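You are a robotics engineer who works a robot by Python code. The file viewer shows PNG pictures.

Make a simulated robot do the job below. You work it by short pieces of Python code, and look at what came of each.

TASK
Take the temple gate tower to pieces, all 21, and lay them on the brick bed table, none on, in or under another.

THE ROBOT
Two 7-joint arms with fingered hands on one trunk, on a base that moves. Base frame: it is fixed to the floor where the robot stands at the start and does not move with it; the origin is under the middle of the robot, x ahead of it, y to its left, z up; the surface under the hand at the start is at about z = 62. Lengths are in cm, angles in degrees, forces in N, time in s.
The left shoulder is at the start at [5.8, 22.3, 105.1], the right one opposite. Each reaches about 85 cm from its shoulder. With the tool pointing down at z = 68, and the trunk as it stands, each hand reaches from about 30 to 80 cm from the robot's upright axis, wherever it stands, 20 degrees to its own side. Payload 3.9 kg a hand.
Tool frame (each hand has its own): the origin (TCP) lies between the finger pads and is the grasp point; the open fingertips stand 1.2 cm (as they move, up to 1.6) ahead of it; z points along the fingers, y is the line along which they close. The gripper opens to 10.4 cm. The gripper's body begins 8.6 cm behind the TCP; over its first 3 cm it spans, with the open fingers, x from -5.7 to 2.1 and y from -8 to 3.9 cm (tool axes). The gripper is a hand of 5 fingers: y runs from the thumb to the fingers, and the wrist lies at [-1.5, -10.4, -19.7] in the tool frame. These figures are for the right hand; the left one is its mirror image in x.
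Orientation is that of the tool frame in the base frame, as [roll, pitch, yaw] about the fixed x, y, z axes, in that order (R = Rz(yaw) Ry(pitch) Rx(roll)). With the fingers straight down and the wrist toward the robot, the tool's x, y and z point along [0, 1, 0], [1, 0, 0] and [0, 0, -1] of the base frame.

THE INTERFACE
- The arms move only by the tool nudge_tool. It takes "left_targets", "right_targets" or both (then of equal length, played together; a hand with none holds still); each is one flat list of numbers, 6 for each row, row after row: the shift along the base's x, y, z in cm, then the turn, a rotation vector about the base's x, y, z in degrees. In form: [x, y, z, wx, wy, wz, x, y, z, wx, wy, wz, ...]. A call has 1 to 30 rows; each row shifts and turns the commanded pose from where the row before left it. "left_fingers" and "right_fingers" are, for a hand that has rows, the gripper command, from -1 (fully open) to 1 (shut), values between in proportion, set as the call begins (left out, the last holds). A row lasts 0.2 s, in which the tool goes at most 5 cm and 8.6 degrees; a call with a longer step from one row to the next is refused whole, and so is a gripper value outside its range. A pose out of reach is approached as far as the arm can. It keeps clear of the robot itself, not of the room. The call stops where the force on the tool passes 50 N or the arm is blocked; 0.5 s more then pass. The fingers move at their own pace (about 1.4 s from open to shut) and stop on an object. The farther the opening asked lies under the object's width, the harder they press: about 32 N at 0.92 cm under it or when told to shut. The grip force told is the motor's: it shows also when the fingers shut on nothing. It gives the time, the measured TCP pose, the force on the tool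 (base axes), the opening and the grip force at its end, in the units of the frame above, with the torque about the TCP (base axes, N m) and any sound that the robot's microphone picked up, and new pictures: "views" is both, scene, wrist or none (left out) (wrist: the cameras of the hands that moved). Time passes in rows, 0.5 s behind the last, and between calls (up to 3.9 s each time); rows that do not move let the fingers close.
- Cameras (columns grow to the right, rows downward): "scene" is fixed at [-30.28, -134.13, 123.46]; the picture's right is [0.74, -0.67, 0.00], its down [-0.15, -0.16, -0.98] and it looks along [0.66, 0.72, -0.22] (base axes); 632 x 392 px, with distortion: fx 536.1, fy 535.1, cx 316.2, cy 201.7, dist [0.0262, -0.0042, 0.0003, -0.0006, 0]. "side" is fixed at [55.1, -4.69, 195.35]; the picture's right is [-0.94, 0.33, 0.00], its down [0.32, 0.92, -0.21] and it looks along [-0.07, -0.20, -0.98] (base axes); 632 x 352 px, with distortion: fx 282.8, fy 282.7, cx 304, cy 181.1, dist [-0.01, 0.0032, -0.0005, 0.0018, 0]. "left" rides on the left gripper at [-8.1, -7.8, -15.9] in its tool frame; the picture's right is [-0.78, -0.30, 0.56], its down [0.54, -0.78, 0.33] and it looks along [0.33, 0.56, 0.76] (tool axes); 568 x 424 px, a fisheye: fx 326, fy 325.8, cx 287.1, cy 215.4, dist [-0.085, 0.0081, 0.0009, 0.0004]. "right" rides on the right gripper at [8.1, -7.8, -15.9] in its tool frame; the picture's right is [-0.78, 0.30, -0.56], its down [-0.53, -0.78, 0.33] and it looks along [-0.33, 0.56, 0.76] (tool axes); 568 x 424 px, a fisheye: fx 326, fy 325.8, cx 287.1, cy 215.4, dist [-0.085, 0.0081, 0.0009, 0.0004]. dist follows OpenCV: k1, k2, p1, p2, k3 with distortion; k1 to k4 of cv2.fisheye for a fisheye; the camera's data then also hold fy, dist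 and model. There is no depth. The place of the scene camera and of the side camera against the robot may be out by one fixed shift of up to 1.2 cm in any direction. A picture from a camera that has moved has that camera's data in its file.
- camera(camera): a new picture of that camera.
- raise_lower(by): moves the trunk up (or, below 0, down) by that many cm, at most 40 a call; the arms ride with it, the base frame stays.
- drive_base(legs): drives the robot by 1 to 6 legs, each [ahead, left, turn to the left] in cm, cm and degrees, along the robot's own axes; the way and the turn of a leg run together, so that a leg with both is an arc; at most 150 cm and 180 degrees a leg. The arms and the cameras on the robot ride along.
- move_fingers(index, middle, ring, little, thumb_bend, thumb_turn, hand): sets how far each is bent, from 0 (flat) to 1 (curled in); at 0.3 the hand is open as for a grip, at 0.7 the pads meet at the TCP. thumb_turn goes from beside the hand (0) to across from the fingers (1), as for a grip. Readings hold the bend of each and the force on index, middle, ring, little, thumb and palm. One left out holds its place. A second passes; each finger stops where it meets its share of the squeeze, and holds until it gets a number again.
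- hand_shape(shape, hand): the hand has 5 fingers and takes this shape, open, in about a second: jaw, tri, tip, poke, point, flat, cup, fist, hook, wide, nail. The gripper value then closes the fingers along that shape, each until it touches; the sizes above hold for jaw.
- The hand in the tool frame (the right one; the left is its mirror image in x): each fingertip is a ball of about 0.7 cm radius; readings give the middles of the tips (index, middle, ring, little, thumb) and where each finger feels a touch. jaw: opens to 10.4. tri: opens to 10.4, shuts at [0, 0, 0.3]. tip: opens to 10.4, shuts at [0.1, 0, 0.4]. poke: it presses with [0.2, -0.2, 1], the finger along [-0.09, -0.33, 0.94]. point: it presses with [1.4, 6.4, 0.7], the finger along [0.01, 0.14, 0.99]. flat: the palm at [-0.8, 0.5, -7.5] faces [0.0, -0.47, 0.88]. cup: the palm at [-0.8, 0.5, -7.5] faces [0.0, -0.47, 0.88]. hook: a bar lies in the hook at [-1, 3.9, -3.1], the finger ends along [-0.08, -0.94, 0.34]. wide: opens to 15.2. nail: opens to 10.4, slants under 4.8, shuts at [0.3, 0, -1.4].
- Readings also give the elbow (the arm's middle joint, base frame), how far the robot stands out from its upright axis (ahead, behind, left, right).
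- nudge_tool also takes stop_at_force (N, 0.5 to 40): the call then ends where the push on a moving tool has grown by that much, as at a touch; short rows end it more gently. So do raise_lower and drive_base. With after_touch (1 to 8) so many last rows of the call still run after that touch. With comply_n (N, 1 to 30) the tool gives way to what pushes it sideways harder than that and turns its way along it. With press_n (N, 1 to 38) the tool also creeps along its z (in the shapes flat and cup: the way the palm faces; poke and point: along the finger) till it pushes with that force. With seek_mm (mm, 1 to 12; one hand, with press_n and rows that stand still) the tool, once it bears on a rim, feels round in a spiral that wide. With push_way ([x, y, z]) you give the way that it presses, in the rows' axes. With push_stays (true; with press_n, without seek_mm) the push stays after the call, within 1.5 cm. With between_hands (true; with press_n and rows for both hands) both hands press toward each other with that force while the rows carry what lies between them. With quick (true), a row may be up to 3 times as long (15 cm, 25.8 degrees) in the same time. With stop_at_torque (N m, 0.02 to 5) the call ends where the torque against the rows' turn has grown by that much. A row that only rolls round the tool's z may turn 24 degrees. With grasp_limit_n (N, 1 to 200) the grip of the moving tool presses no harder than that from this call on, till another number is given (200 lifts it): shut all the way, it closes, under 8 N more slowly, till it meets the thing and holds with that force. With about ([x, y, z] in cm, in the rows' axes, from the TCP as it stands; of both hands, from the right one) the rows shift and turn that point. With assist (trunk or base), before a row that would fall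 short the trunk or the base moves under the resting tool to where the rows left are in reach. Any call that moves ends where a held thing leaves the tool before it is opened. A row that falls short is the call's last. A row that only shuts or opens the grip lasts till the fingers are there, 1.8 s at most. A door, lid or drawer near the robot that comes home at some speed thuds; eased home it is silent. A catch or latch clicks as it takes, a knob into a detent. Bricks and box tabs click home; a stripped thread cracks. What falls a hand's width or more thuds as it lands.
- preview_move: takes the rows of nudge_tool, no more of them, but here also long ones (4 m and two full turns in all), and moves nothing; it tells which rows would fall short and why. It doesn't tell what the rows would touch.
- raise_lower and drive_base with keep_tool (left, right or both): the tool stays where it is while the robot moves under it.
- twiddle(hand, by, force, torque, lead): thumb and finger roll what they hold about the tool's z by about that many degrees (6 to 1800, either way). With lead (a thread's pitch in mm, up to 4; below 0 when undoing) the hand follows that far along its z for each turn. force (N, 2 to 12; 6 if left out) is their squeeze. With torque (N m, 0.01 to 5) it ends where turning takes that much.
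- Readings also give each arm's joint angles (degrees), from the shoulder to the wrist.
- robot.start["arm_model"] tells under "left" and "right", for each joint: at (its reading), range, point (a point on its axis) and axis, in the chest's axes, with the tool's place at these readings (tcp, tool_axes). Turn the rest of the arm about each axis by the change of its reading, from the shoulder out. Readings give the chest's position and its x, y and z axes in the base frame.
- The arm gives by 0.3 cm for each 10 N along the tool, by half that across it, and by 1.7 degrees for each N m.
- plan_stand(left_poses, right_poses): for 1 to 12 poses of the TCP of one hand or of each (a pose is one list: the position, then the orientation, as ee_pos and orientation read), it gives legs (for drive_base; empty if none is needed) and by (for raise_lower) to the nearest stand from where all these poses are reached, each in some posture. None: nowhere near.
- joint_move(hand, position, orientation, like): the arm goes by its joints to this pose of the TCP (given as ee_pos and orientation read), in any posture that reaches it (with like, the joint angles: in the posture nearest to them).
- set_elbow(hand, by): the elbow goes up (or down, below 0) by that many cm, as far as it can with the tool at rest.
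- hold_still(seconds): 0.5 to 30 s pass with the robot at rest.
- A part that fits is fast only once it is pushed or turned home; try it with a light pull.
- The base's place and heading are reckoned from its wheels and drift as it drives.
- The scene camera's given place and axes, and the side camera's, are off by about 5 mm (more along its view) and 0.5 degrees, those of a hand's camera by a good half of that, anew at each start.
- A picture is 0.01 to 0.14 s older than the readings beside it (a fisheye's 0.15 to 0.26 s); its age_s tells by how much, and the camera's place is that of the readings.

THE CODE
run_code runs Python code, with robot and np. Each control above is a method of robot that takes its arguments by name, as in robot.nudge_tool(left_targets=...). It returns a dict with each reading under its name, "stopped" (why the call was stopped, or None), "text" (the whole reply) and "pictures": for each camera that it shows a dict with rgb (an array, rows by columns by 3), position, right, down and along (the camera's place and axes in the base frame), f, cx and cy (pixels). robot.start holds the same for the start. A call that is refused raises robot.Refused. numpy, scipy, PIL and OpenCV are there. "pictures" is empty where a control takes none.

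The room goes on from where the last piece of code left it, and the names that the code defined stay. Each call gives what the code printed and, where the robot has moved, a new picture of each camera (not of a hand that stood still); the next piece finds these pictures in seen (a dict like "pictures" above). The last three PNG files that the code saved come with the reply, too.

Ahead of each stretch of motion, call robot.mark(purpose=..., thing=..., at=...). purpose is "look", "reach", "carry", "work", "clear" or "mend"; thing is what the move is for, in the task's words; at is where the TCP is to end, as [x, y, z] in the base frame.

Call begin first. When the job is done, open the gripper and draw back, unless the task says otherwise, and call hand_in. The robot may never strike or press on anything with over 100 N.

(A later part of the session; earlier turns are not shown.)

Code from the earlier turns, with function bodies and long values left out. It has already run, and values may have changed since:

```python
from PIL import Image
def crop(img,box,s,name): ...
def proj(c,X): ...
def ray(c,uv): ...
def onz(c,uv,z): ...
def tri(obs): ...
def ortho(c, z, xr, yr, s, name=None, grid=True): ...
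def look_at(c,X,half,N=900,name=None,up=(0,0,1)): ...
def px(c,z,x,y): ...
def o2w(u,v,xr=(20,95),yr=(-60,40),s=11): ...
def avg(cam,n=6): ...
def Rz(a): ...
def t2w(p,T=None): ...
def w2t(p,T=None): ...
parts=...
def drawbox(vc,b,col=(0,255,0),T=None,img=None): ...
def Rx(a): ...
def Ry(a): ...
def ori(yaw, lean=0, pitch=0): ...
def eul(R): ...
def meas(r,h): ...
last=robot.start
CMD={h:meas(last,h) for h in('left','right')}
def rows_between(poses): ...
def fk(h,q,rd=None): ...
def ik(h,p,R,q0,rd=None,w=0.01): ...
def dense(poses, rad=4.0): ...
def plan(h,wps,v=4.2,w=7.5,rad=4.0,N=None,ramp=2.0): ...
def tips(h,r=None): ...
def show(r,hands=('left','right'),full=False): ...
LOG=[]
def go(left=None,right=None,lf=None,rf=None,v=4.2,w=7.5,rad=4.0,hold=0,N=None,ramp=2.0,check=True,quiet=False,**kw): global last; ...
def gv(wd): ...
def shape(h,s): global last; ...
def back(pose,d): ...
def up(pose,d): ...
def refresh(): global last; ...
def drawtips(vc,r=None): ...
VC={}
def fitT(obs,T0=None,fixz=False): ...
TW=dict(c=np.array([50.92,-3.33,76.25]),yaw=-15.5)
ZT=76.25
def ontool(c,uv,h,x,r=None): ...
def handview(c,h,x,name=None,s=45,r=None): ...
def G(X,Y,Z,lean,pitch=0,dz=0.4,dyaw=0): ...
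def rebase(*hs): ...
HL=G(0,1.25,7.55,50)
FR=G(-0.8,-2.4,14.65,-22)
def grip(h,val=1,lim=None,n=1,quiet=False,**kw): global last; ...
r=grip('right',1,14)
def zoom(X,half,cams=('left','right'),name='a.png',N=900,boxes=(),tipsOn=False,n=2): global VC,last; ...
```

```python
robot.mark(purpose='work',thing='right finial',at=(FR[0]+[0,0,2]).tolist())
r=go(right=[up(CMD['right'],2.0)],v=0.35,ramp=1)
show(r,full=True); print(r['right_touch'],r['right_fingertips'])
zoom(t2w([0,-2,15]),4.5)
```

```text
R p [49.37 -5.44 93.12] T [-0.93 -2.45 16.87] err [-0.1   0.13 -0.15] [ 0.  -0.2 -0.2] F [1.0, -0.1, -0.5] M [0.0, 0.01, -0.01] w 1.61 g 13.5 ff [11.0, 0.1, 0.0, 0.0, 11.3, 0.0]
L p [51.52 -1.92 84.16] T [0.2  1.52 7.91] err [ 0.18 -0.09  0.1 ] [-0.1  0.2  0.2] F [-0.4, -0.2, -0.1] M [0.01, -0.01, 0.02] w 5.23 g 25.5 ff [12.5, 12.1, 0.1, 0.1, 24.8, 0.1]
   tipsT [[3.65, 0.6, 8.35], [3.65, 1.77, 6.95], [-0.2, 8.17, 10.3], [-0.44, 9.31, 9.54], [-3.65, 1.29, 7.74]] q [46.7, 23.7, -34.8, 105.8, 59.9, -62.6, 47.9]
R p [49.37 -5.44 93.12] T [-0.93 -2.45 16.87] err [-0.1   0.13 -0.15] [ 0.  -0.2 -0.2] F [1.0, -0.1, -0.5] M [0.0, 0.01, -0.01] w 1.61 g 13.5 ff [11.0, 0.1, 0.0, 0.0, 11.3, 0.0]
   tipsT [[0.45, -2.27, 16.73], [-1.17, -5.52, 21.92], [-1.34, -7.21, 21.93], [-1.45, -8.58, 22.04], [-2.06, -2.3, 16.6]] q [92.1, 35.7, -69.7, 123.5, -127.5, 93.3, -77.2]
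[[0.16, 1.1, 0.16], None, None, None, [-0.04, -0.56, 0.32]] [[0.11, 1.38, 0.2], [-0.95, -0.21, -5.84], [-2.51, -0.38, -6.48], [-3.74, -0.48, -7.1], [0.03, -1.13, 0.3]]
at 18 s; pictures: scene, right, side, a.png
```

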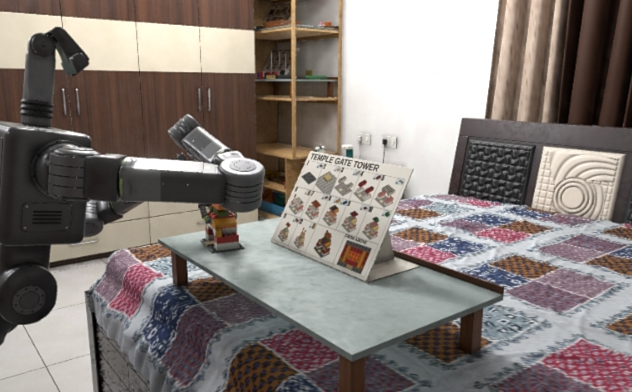

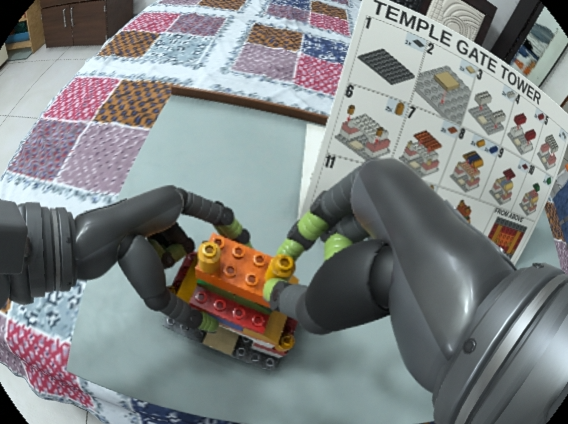

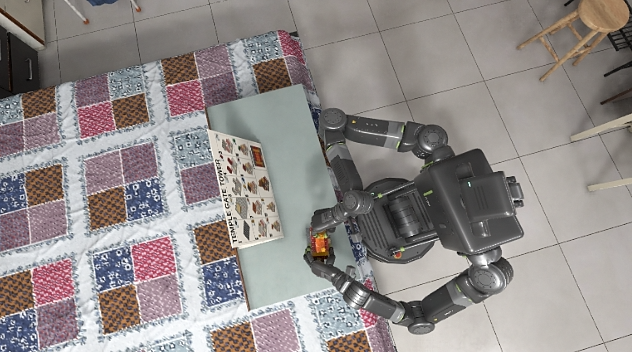

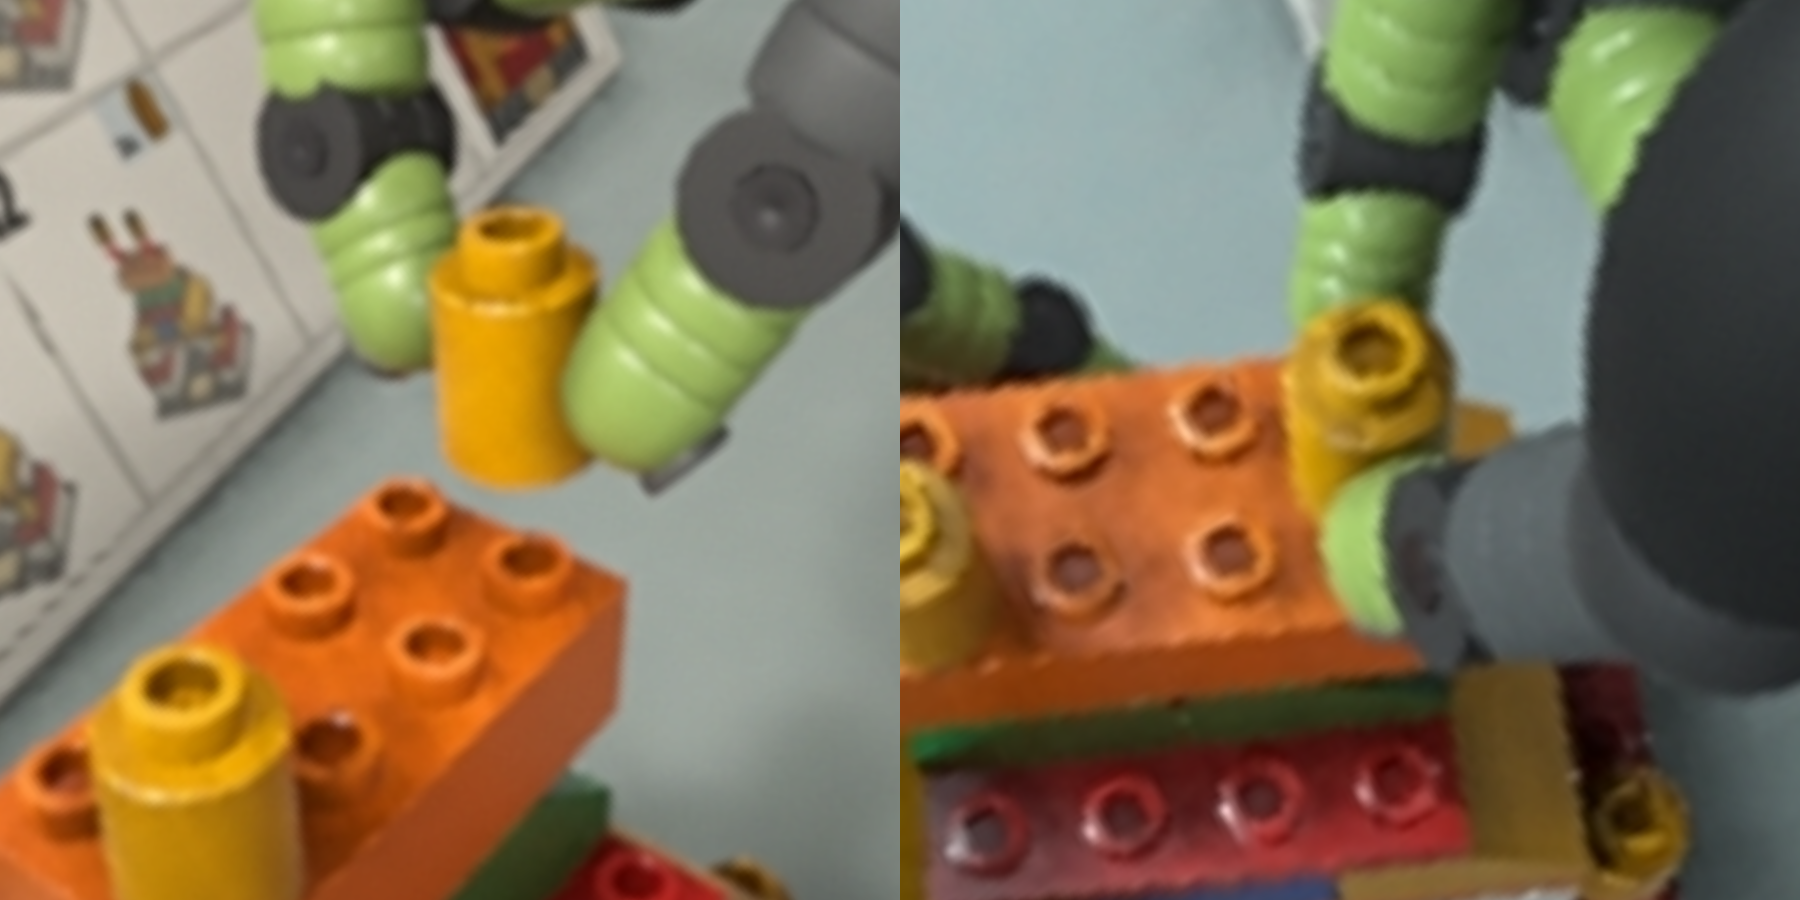

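```python
def turnz(R,a): return Rz(a)@R
Rp=CMD['right'][1]
tgt=np.array([56,-21,ZT+1.33])
robot.mark(purpose='carry',thing='right finial',at=tgt.tolist())
r=go(right=[((52,-14,93.5),Rp),(tgt+[0,0,8],Rp),(tgt+[0,0,0.7],Rp)],rad=6,v=3.5)
rebase('right')
r=go(right=[up(CMD['right'],-1.3)],v=0.15,ramp=0.5,stop_at_force=1.5)
print(r['text'][:300]); print(r['right_ee_pos'],r['right_touch'])
zoom(tgt,4,cams=('right','left'))
```

```text
R p [ 56.07 -20.85  78.07] T [  9.64 -15.51   1.82] err [ 0.07  0.15 -0.21] [ 0.1 -0.2 -0.2] F [-0.4, 0.1, -0.5] M [0.0, -0.03, 0.05] w 1.59 g 13.9 ff [11.1, 0.0, 0.0, 0.0, 11.3, 0.0]
STOPPED: stopped in row 4 (right hand): the force on the tool changed by as much as was asked; the commanded pose now lies on the row's line, as far along as the tool got
R p [ 56.08 -20.87  77.84] T [  9.66 -15.52   1.59] err [0. 0. 0.] [0. 0. 0.] F [-0.2, 0.6, 1.5] M [-0.01, -0.04, -0.01] w 1.44 g 14.1 ff [11.0, 0.1, 0.0, 0.0, 11.2, 0.0]
t: 22.0
left_ee_pos: [51.53, -1.97, 84.16]
left_orientation: [-179.8, 50.2, 74.9]
left_wrist_force: [0.0, -0.1, -0.1]
left_moment: [0.02, 0.03, -0.01]
left_grip_width: 5.23
left_gripper_force: 25.4
left_shape: tri
left_bend: [0.49, 0.49, 1.0, 1.0, 0.51, 1.0]
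left_finger forces: [12.6, 12.1, 0.0, 0.0
[56.08, -20.87, 77.84] [[0.13, 1.1, 0.32], None, None, None, [0.21, -0.44, 0.34]]
at 22 s; pictures: scene, right, side, a.png
```

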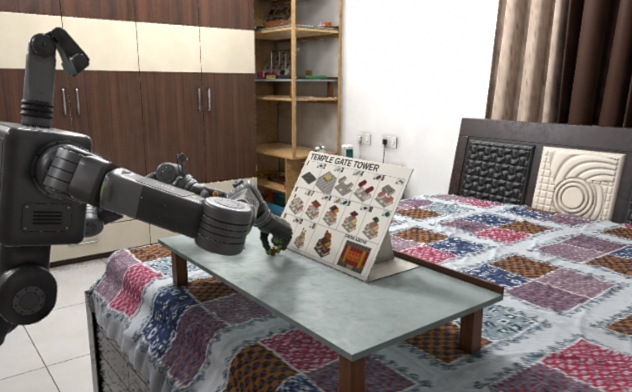

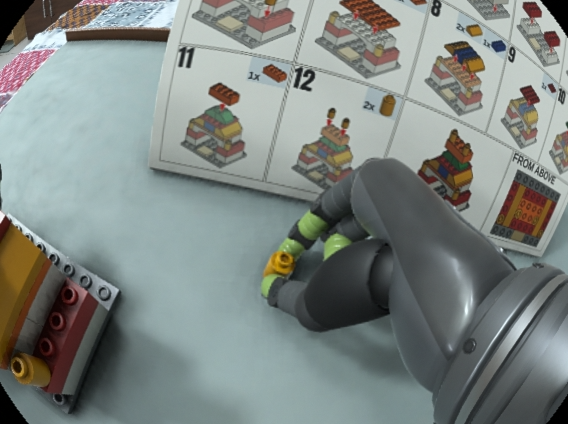

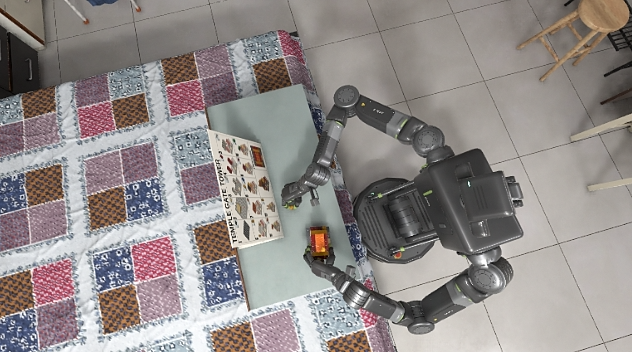

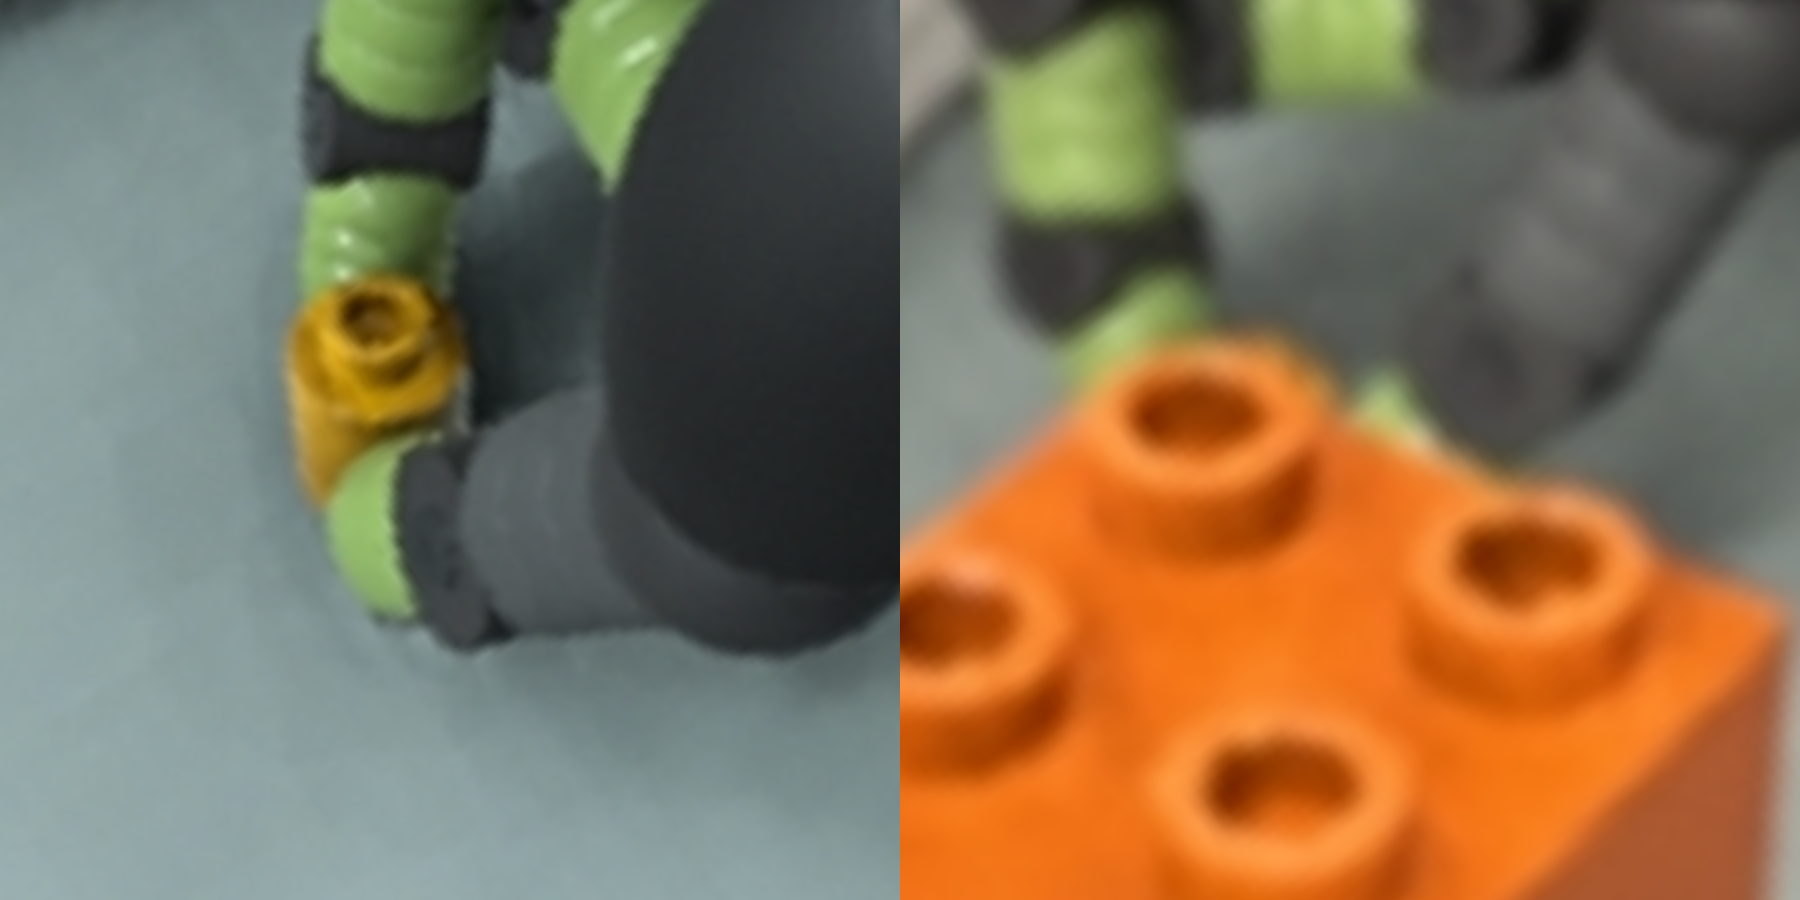

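```python
robot.mark(purpose='clear',thing='right finial',at=CMD['right'][0].tolist())
grip('right',gv(3.6),quiet=True)
FL=G(-0.7,2.4,15.1,-25)
robot.mark(purpose='reach',thing='left finial',at=FL[0].tolist())
p0,R_0=CMD['right']
r=go(right=[(p0+[0,0,8],R_0),(t2w([0,-7,19.5]),FL[1]),up(FL,3.5),FL],rad=[0,6,6,2.5,0],v=3.5,ramp=3)
show(r,full=True)
zoom(t2w([0,2,14]),4.5,tipsOn=True,boxes=('finL',))
```

```text
R p [50.73 -1.02 91.73] T [-0.8   2.18 15.48] err [-0.11 -0.03  0.02] [ 0.   0.2 -0. ] F [-0.5, 0.4, 0.2] M [0.02, 0.01, 0.0] w 3.66 g 0.1 ff [0.0, 0.1, 0.0, 0.1, 0.1, 0.0]
L p [51.53 -1.91 84.17] T [0.21 1.53 7.92] err [ 0.19 -0.08  0.11] [-0.1  0.2  0.1] F [0.1, 1.2, -0.6] M [0.05, 0.01, -0.02] w 5.18 g 24.7 ff [13.1, 11.8, 0.0, 0.1, 24.9, 0.0]
   tipsT [[3.65, 0.62, 8.36], [3.66, 1.78, 6.97], [-0.19, 8.18, 10.32], [-0.43, 9.32, 9.56], [-3.64, 1.31, 7.75]] q [46.9, 23.7, -34.8, 105.9, 60.0, -62.7, 48.0]
R p [50.73 -1.02 91.73] T [-0.8   2.18 15.48] err [-0.11 -0.03  0.02] [ 0.   0.2 -0. ] F [-0.5, 0.4, 0.2] M [0.02, 0.01, 0.0] w 3.66 g 0.1 ff [0.0, 0.1, 0.0, 0.1, 0.1, 0.0]
   tipsT [[1.69, 2.34, 15.15], [-1.24, -0.69, 19.4], [-1.48, -2.38, 19.44], [-1.55, -3.74, 19.58], [-3.32, 2.43, 15.21]] q [90.8, 29.3, -72.1, 118.8, -131.9, 90.9, -74.0]
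at 27 s; pictures: scene, right, side, a.png
```

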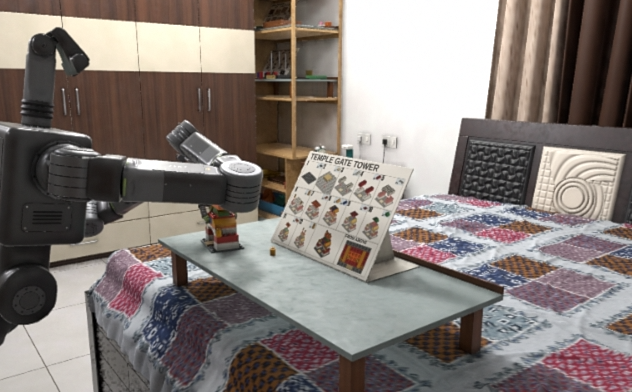

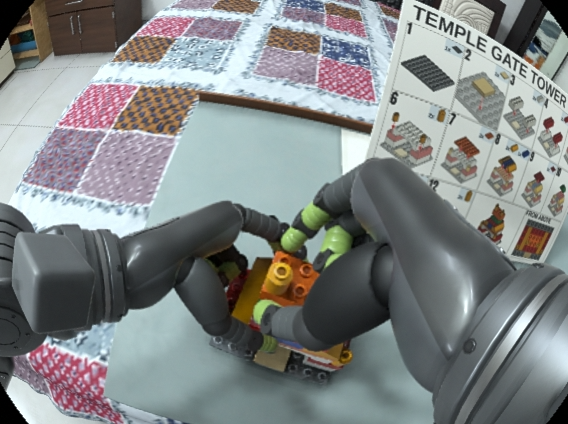

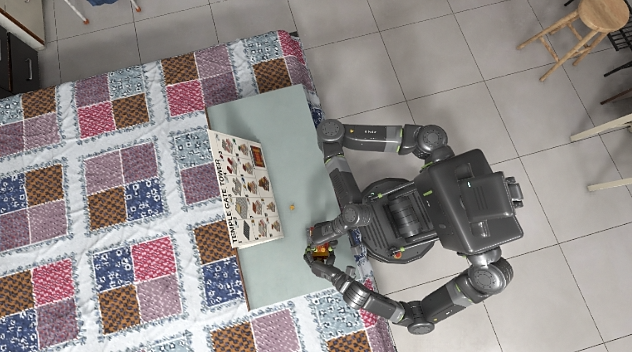

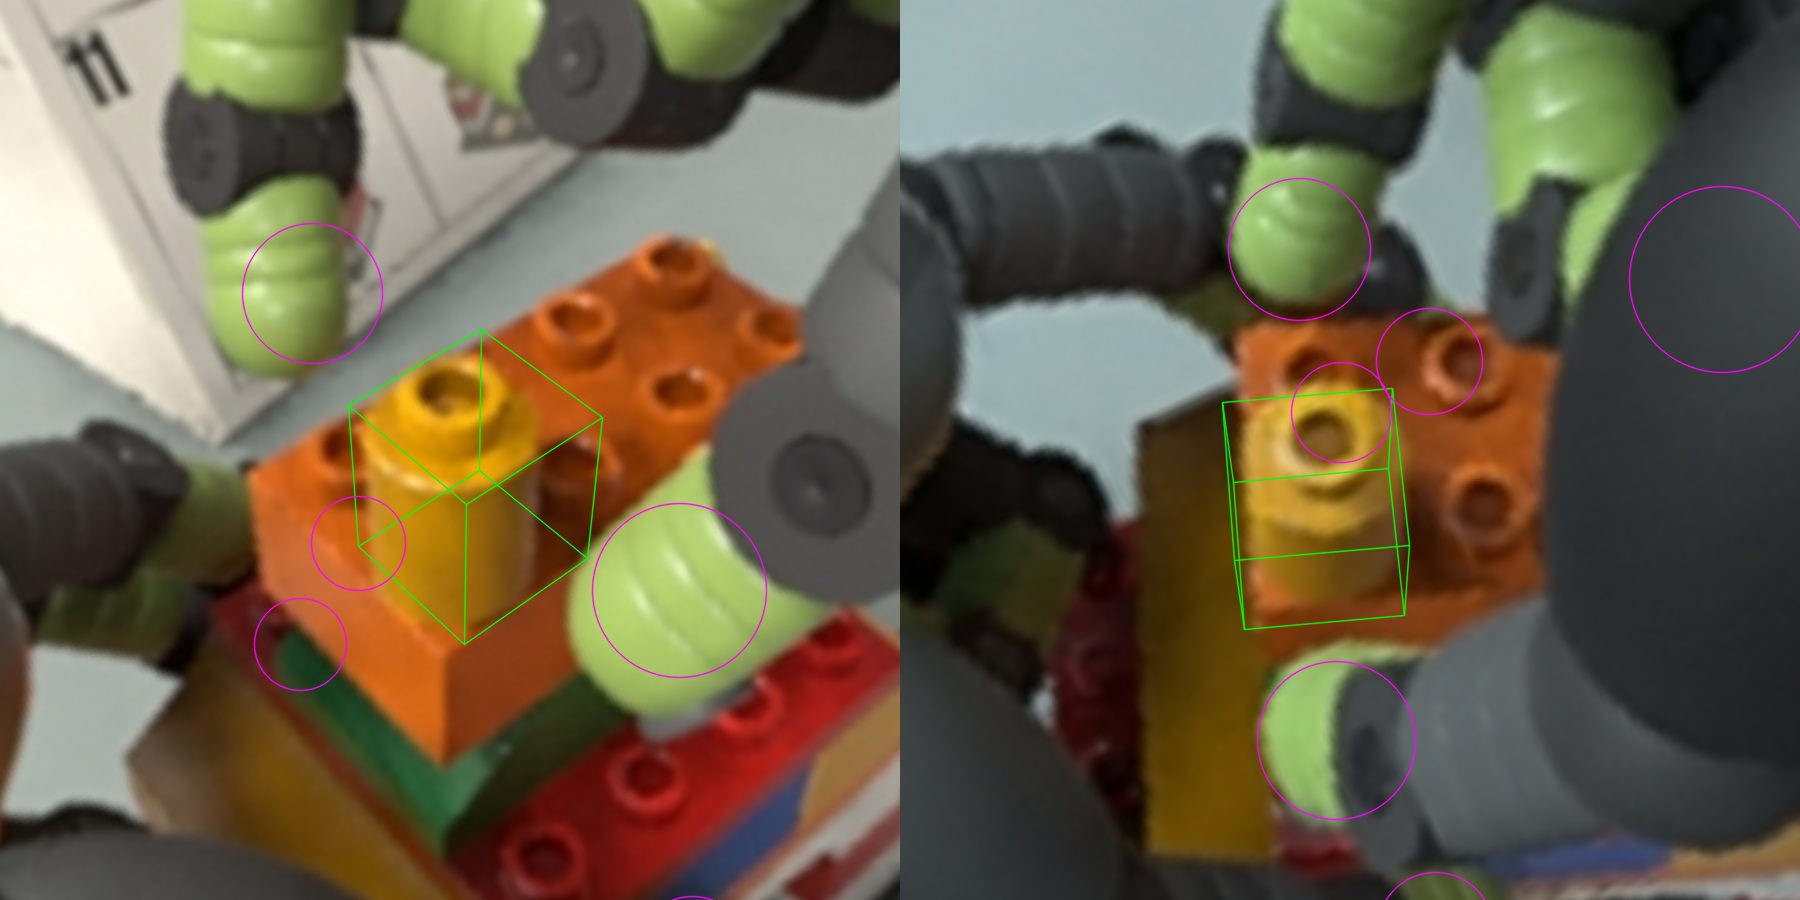

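```python
def pinch(h,lim,d=(0,0,0),hold=2):
    global last
    rows=[float(x) for x in d]+[0.0]*3
    last=robot.nudge_tool(**{h+'_targets':rows+[0.0]*6*hold,h+'_fingers':1.0,'grasp_limit_n':lim}); LOG.append(last)
    CMD[h]=(CMD[h][0]+np.array(d,float),CMD[h][1])
    show(last,(h,),True); touch(h); return last
def touch(h):
    p,R=meas(last,h); t=last.get(h+'_touch')
    if t: print('   touchT',[None if x is None else w2t(R@np.array(x)+p).round(2).tolist() for x in t],'t',last['t'])
r=pinch('right',14,(0,0,-0.15),hold=4)
if r['right_finger forces'][0]>4 and 1.1<r['right_grip_width']<2:
    robot.mark(purpose='work',thing='left finial',at=(CMD['right'][0]+[0,0,1.5]).tolist())
    r=go(right=[up(CMD['right'],1.5)],v=0.3,ramp=1,stop_at_force=14)
    show(r,full=True); touch('right')
zoom(t2w([0,2,14]),4.5)
```

```text
R p [50.81 -0.94 91.55] T [-0.74  2.27 15.3 ] err [-0.03  0.05 -0.01] [-0.   0.2 -0.1] F [-0.4, -0.1, -0.5] M [-0.02, -0.02, -0.03] w 1.08 g 14.2 ff [9.4, 0.0, 0.0, 0.0, 9.0, 0.0]
   tipsT [[0.35, 2.59, 14.95], [-0.99, -0.56, 19.3], [-1.48, -2.41, 19.34], [-1.54, -3.65, 19.51], [-2.1, 2.41, 15.05]] q [90.6, 29.3, -72.3, 118.8, -132.2, 90.7, -74.0]
   touchT [[0.03, 2.48, 15.01], None, None, None, [-1.51, 2.44, 15.04]] t 28.8
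at 29 s; pictures: scene, right, side, a.png
```

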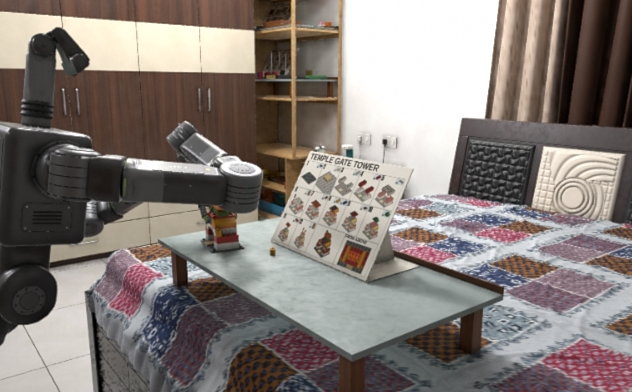

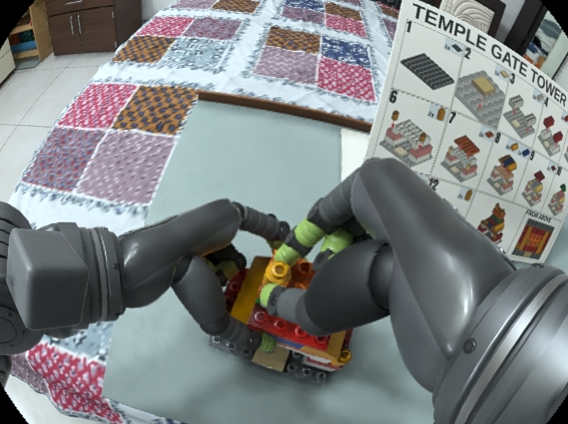

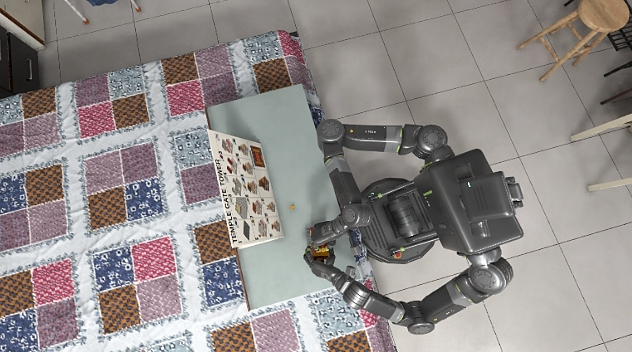

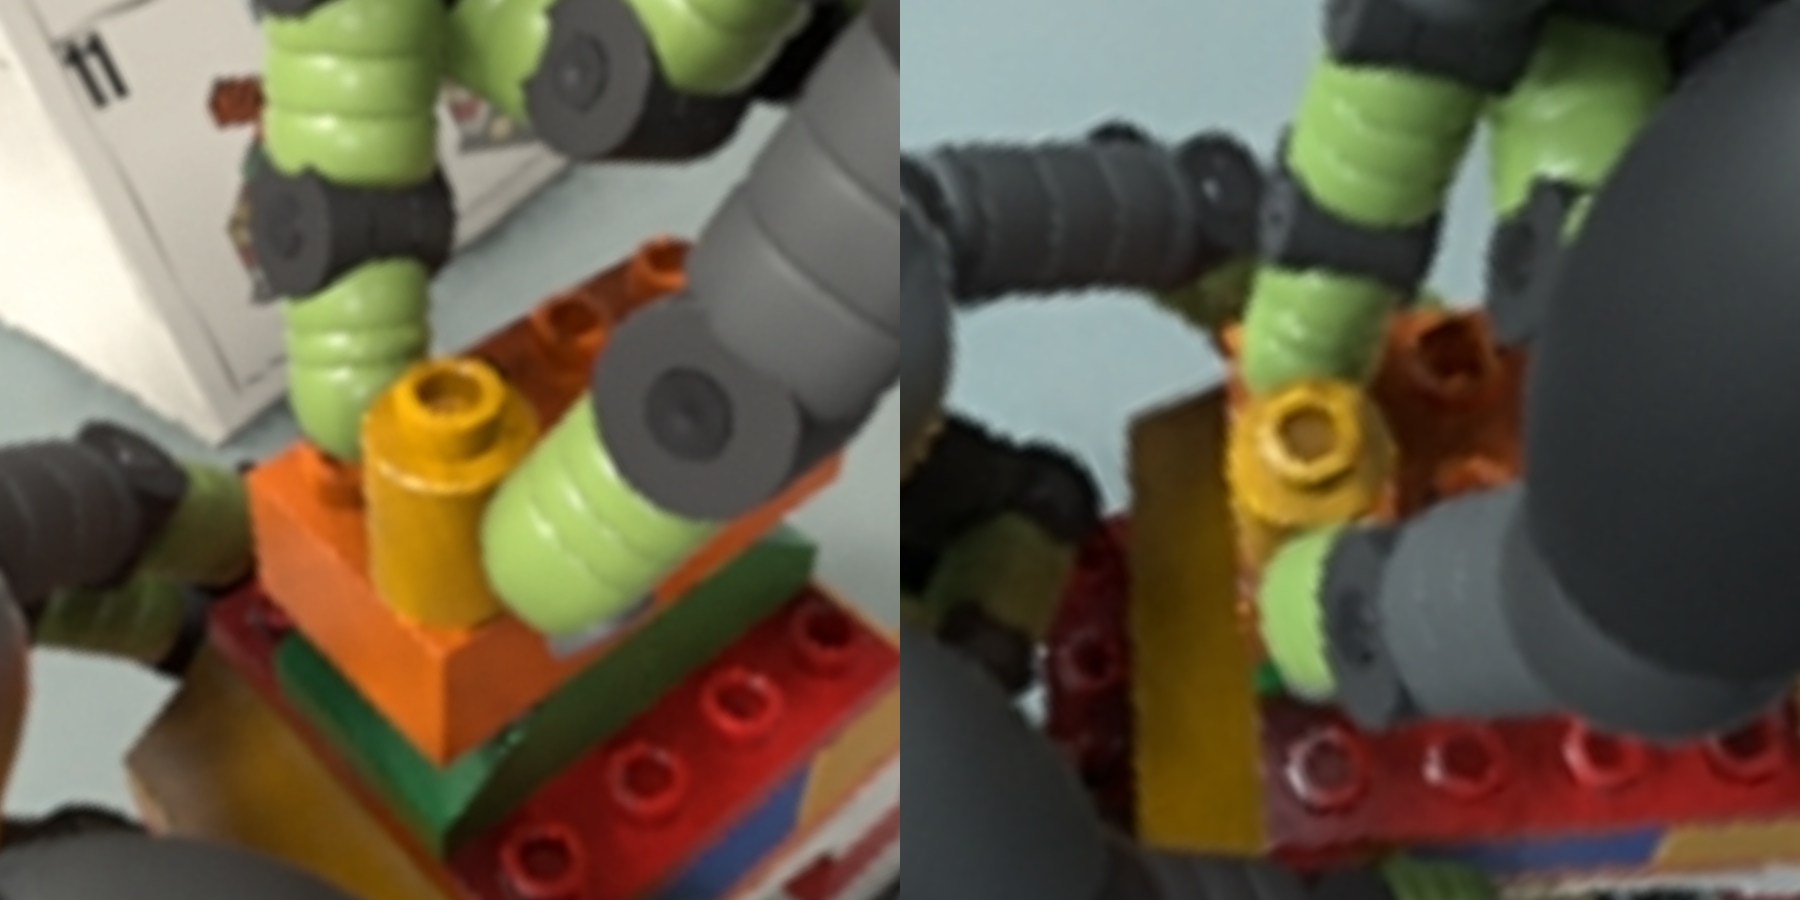

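```python
robot.mark(purpose='work',thing='left finial',at=(CMD['right'][0]+[0,0,1.5]).tolist())
r=go(right=[up(CMD['right'],1.6)],v=0.3,ramp=1,stop_at_force=14)
show(r,full=True); touch('right')
zoom(t2w([0,2,14]),4.5)
```

```text
heard pop
R p [50.86 -1.12 93.01] T [-0.65  2.11 16.76] err [ 0.02 -0.13 -0.15] [ 0.   0.1 -0.1] F [-0.1, -0.1, -0.1] M [0.0, 0.0, -0.03] w 1.05 g 14.4 ff [12.5, 0.0, 0.0, 0.1, 12.8, 0.0]
heard pop
L p [51.54 -1.87 84.16] T [0.21 1.57 7.91] err [ 0.2  -0.04  0.1 ] [-0.1  0.   0.2] F [0.7, 0.3, 1.3] M [-0.01, 0.01, 0.04] w 5.18 g 25.2 ff [13.2, 11.7, 0.0, 0.0, 24.9, 0.1]
   tipsT [[3.65, 0.66, 8.36], [3.66, 1.83, 6.97], [-0.21, 8.22, 10.31], [-0.44, 9.36, 9.55], [-3.64, 1.34, 7.73]] q [46.8, 23.7, -34.8, 106.0, 59.9, -62.6, 48.0]
R p [50.86 -1.12 93.01] T [-0.65  2.11 16.76] err [ 0.02 -0.13 -0.15] [ 0.   0.1 -0.1] F [-0.1, -0.1, -0.1] M [0.0, 0.0, -0.03] w 1.05 g 14.4 ff [12.5, 0.0, 0.0, 0.1, 12.8, 0.0]
   tipsT [[0.4, 2.44, 16.5], [-0.87, -1.07, 21.77], [-1.15, -2.9, 21.53], [-1.17, -4.28, 21.63], [-1.98, 2.27, 16.45]] q [92.3, 29.0, -71.1, 118.3, -130.1, 91.8, -74.5]
   touchT [[0.11, 2.47, 16.43], None, None, None, [-1.59, 2.44, 16.63]] t 30.6
at 31 s; pictures: scene, right, side, a.png
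```

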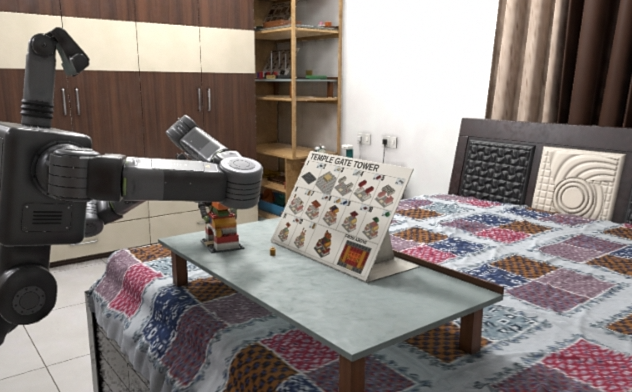

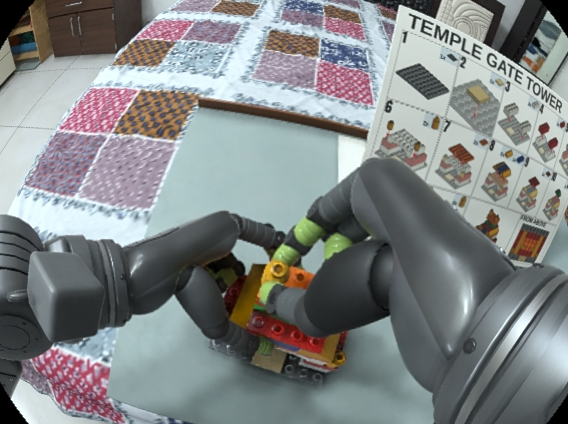

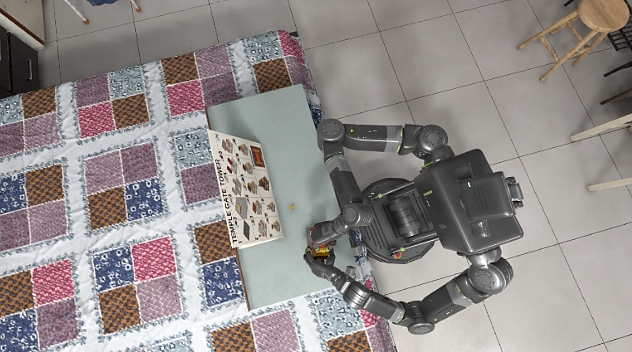

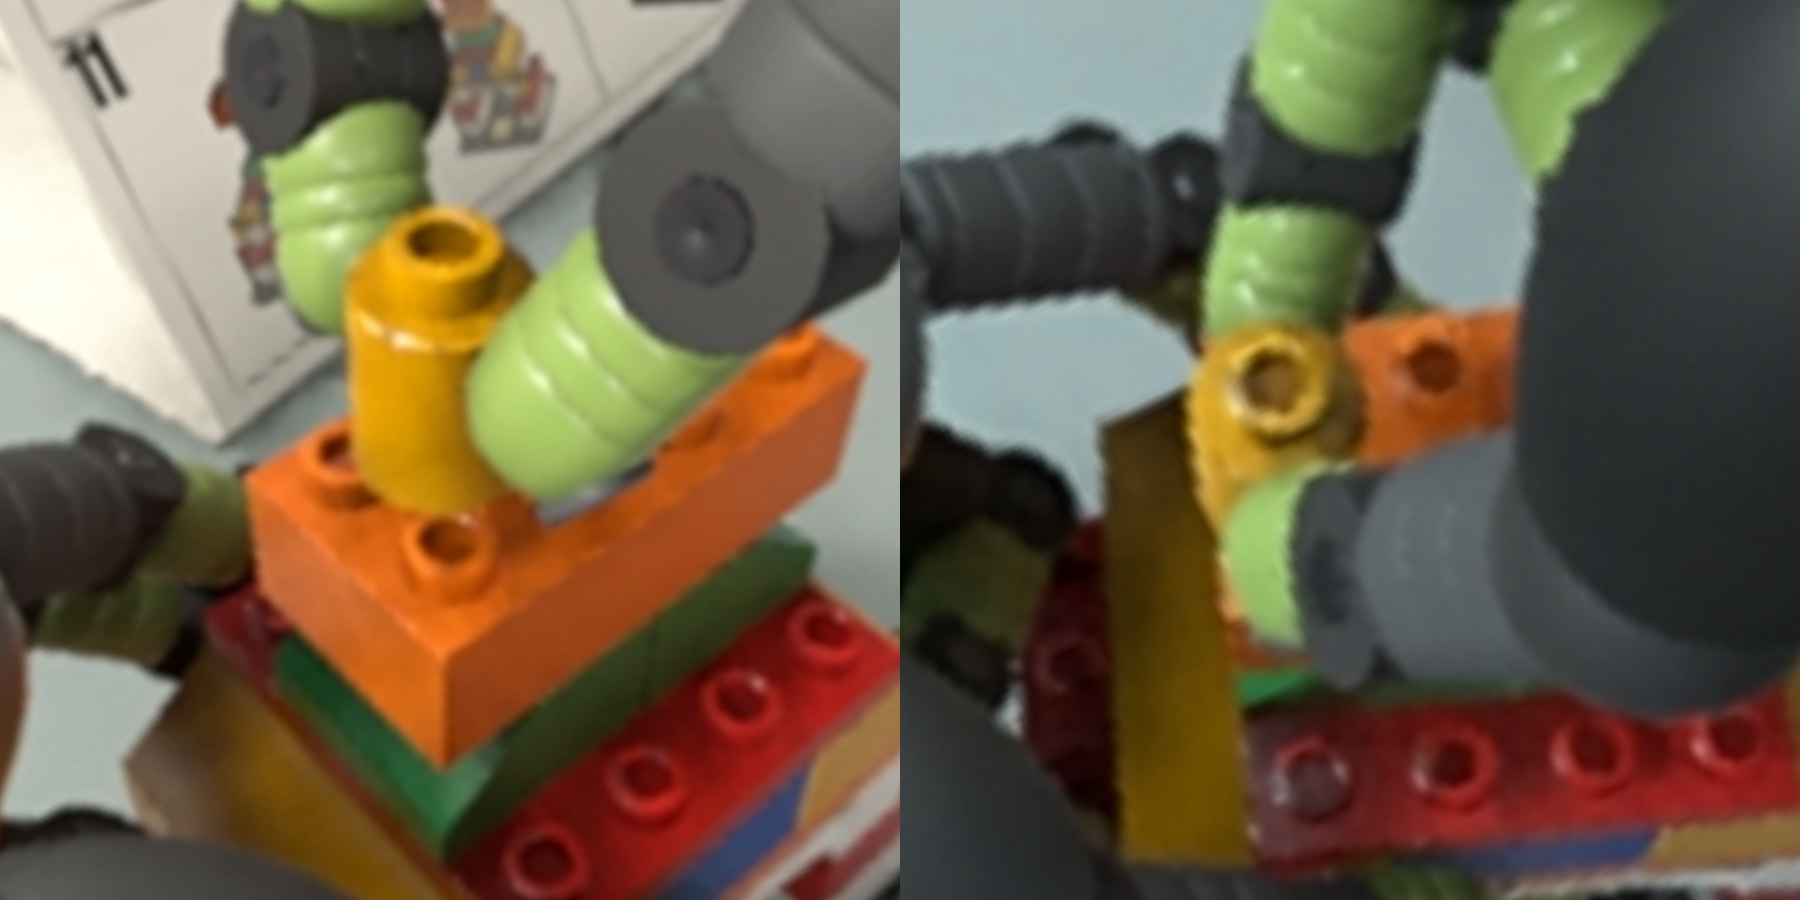

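```python
PLACED={'finR':(56.1,-20.9)}
def place(h,name,xy,dzb,R=None,via=None,openw=None,v=3.8,hi=6,guard=2.0,rad=6):
    R=CMD[h][1] if R is None else R
    tgt=np.array([xy[0],xy[1],ZT+dzb])
    robot.mark(purpose='carry',thing=name,at=tgt.tolist())
    wps=(via or [])+[(tgt+[0,0,hi],R),(tgt+[0,0,0.8],R)]
    r=go(**{h:wps},rad=rad,v=v,ramp=2.5)
    if r['stopped']: raise RuntimeError('stopped')
    rebase(h)
    r=go(**{h:[(np.r_[CMD[h][0][:2],tgt[2]-0.7],CMD[h][1])]},v=0.2,ramp=0.5,stop_at_force=guard,quiet=True,check=False)
    if not r['stopped']: show(r,(h,)); print('NO TOUCH')
    print('touch at',r[h+'_ee_pos'][2]-tgt[2],'above the expected')
    PLACED[name]=tuple(xy)
    if openw:
        robot.mark(purpose='clear',thing=name,at=CMD[h][0].tolist())
        grip(h,gv(openw),quiet=True)
    return r
def reach(h,name,pose,via,openw=None,v=3.8,pre=3.5,lift=7,rad=6):
    robot.mark(purpose='reach',thing=name,at=pose[0].tolist())
    p0,Ra=CMD[h]
    wps=[(p0+[0,0,lift],Ra)]+via+[up(pose,pre),pose]
    kw={('lf' if h=='left' else 'rf'):gv(openw)} if openw else {}
    r=go(**{h:wps},rad=[0]+[rad]*(len(wps)-2)+[pre*0.7,0],v=v,ramp=3,**kw)
    show(r,(h,),True); return r
Rp=CMD['right'][1]
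place('right','left finial',(56,-26),1.86,via=[(t2w([0,-5,19]),Rp)],openw=3.6)
OG=G(0.05,0,12.6,-22)
r=reach('right','orange ridge brick',OG,[(t2w([0,-7,18.5]),OG[1])],openw=5.6)
zoom(t2w([0,0,12]),5.5,tipsOn=True,boxes=('orange',))
```

```text
STOPPED: stopped in row 12 (right hand): the held thing left the tool; the commanded pose is now the measured one
heard thud
R p [ 56.   -26.02  81.26] T [ 10.96 -20.51   5.01] err [0. 0. 0.] [0. 0. 0.] F [0.8, 0.4, 0.0] M [0.0, 0.04, -0.01] w 0.0 g 6.6 ff [0.0, 0.0, 0.1, 0.0, 0.0, 0.0]
Traceback (most recent call last):
  File "code20", line 27, in <module>
    place('right','left finial',(56,-26),1.86,via=[(t2w([0,-5,19]),Rp)],openw=3.6)
    ~~~~~^^^^^^^^^^^^^^^^^^^^^^^^^^^^^^^^^^^^^^^^^^^^^^^^^^^^^^^^^^^^^^^^^^^^^^^^^
  File "code20", line 9, in place
    if r['stopped']: raise RuntimeError('stopped')
                     ^^^^^^^^^^^^^^^^^^^^^^^^^^^^^
RuntimeError: stopped
at 34 s; pictures: scene, right, side
```

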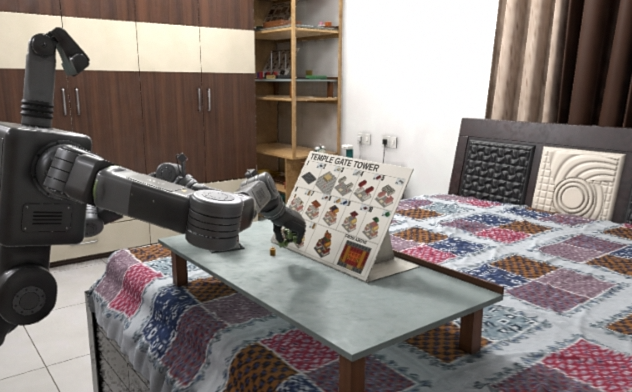

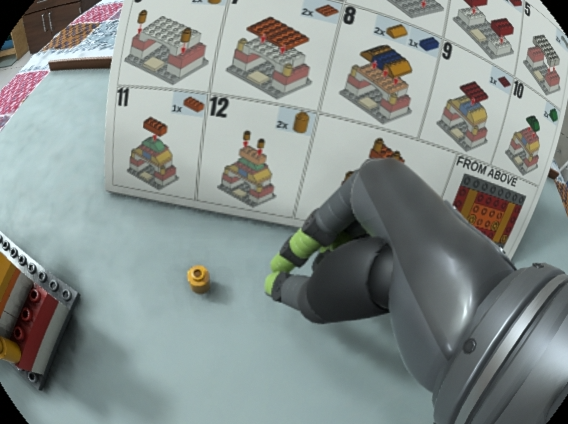

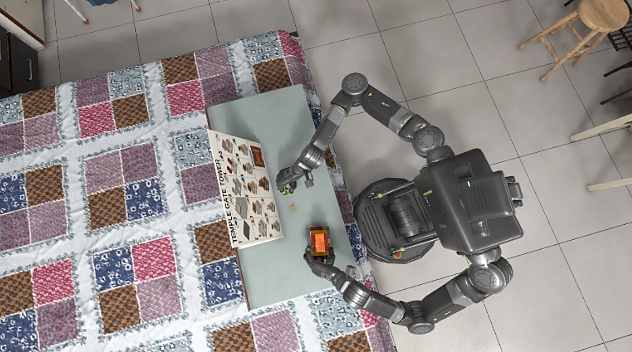

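```python
Q={k:avg(k,4) for k in('scene','side','left','right')}
crop(Q['scene']['rgb'],(80,170,560,392),3.6,'a.png')
crop(Q['side']['rgb'],(170,40,450,340),5,'b.png')
Image.fromarray(np.hstack([Q['left']['rgb'],Q['right']['rgb']])).resize((1817,678),Image.LANCZOS).save('c.png')
```

```text
at 34 s; pictures: a.png, b.png, c.png
```

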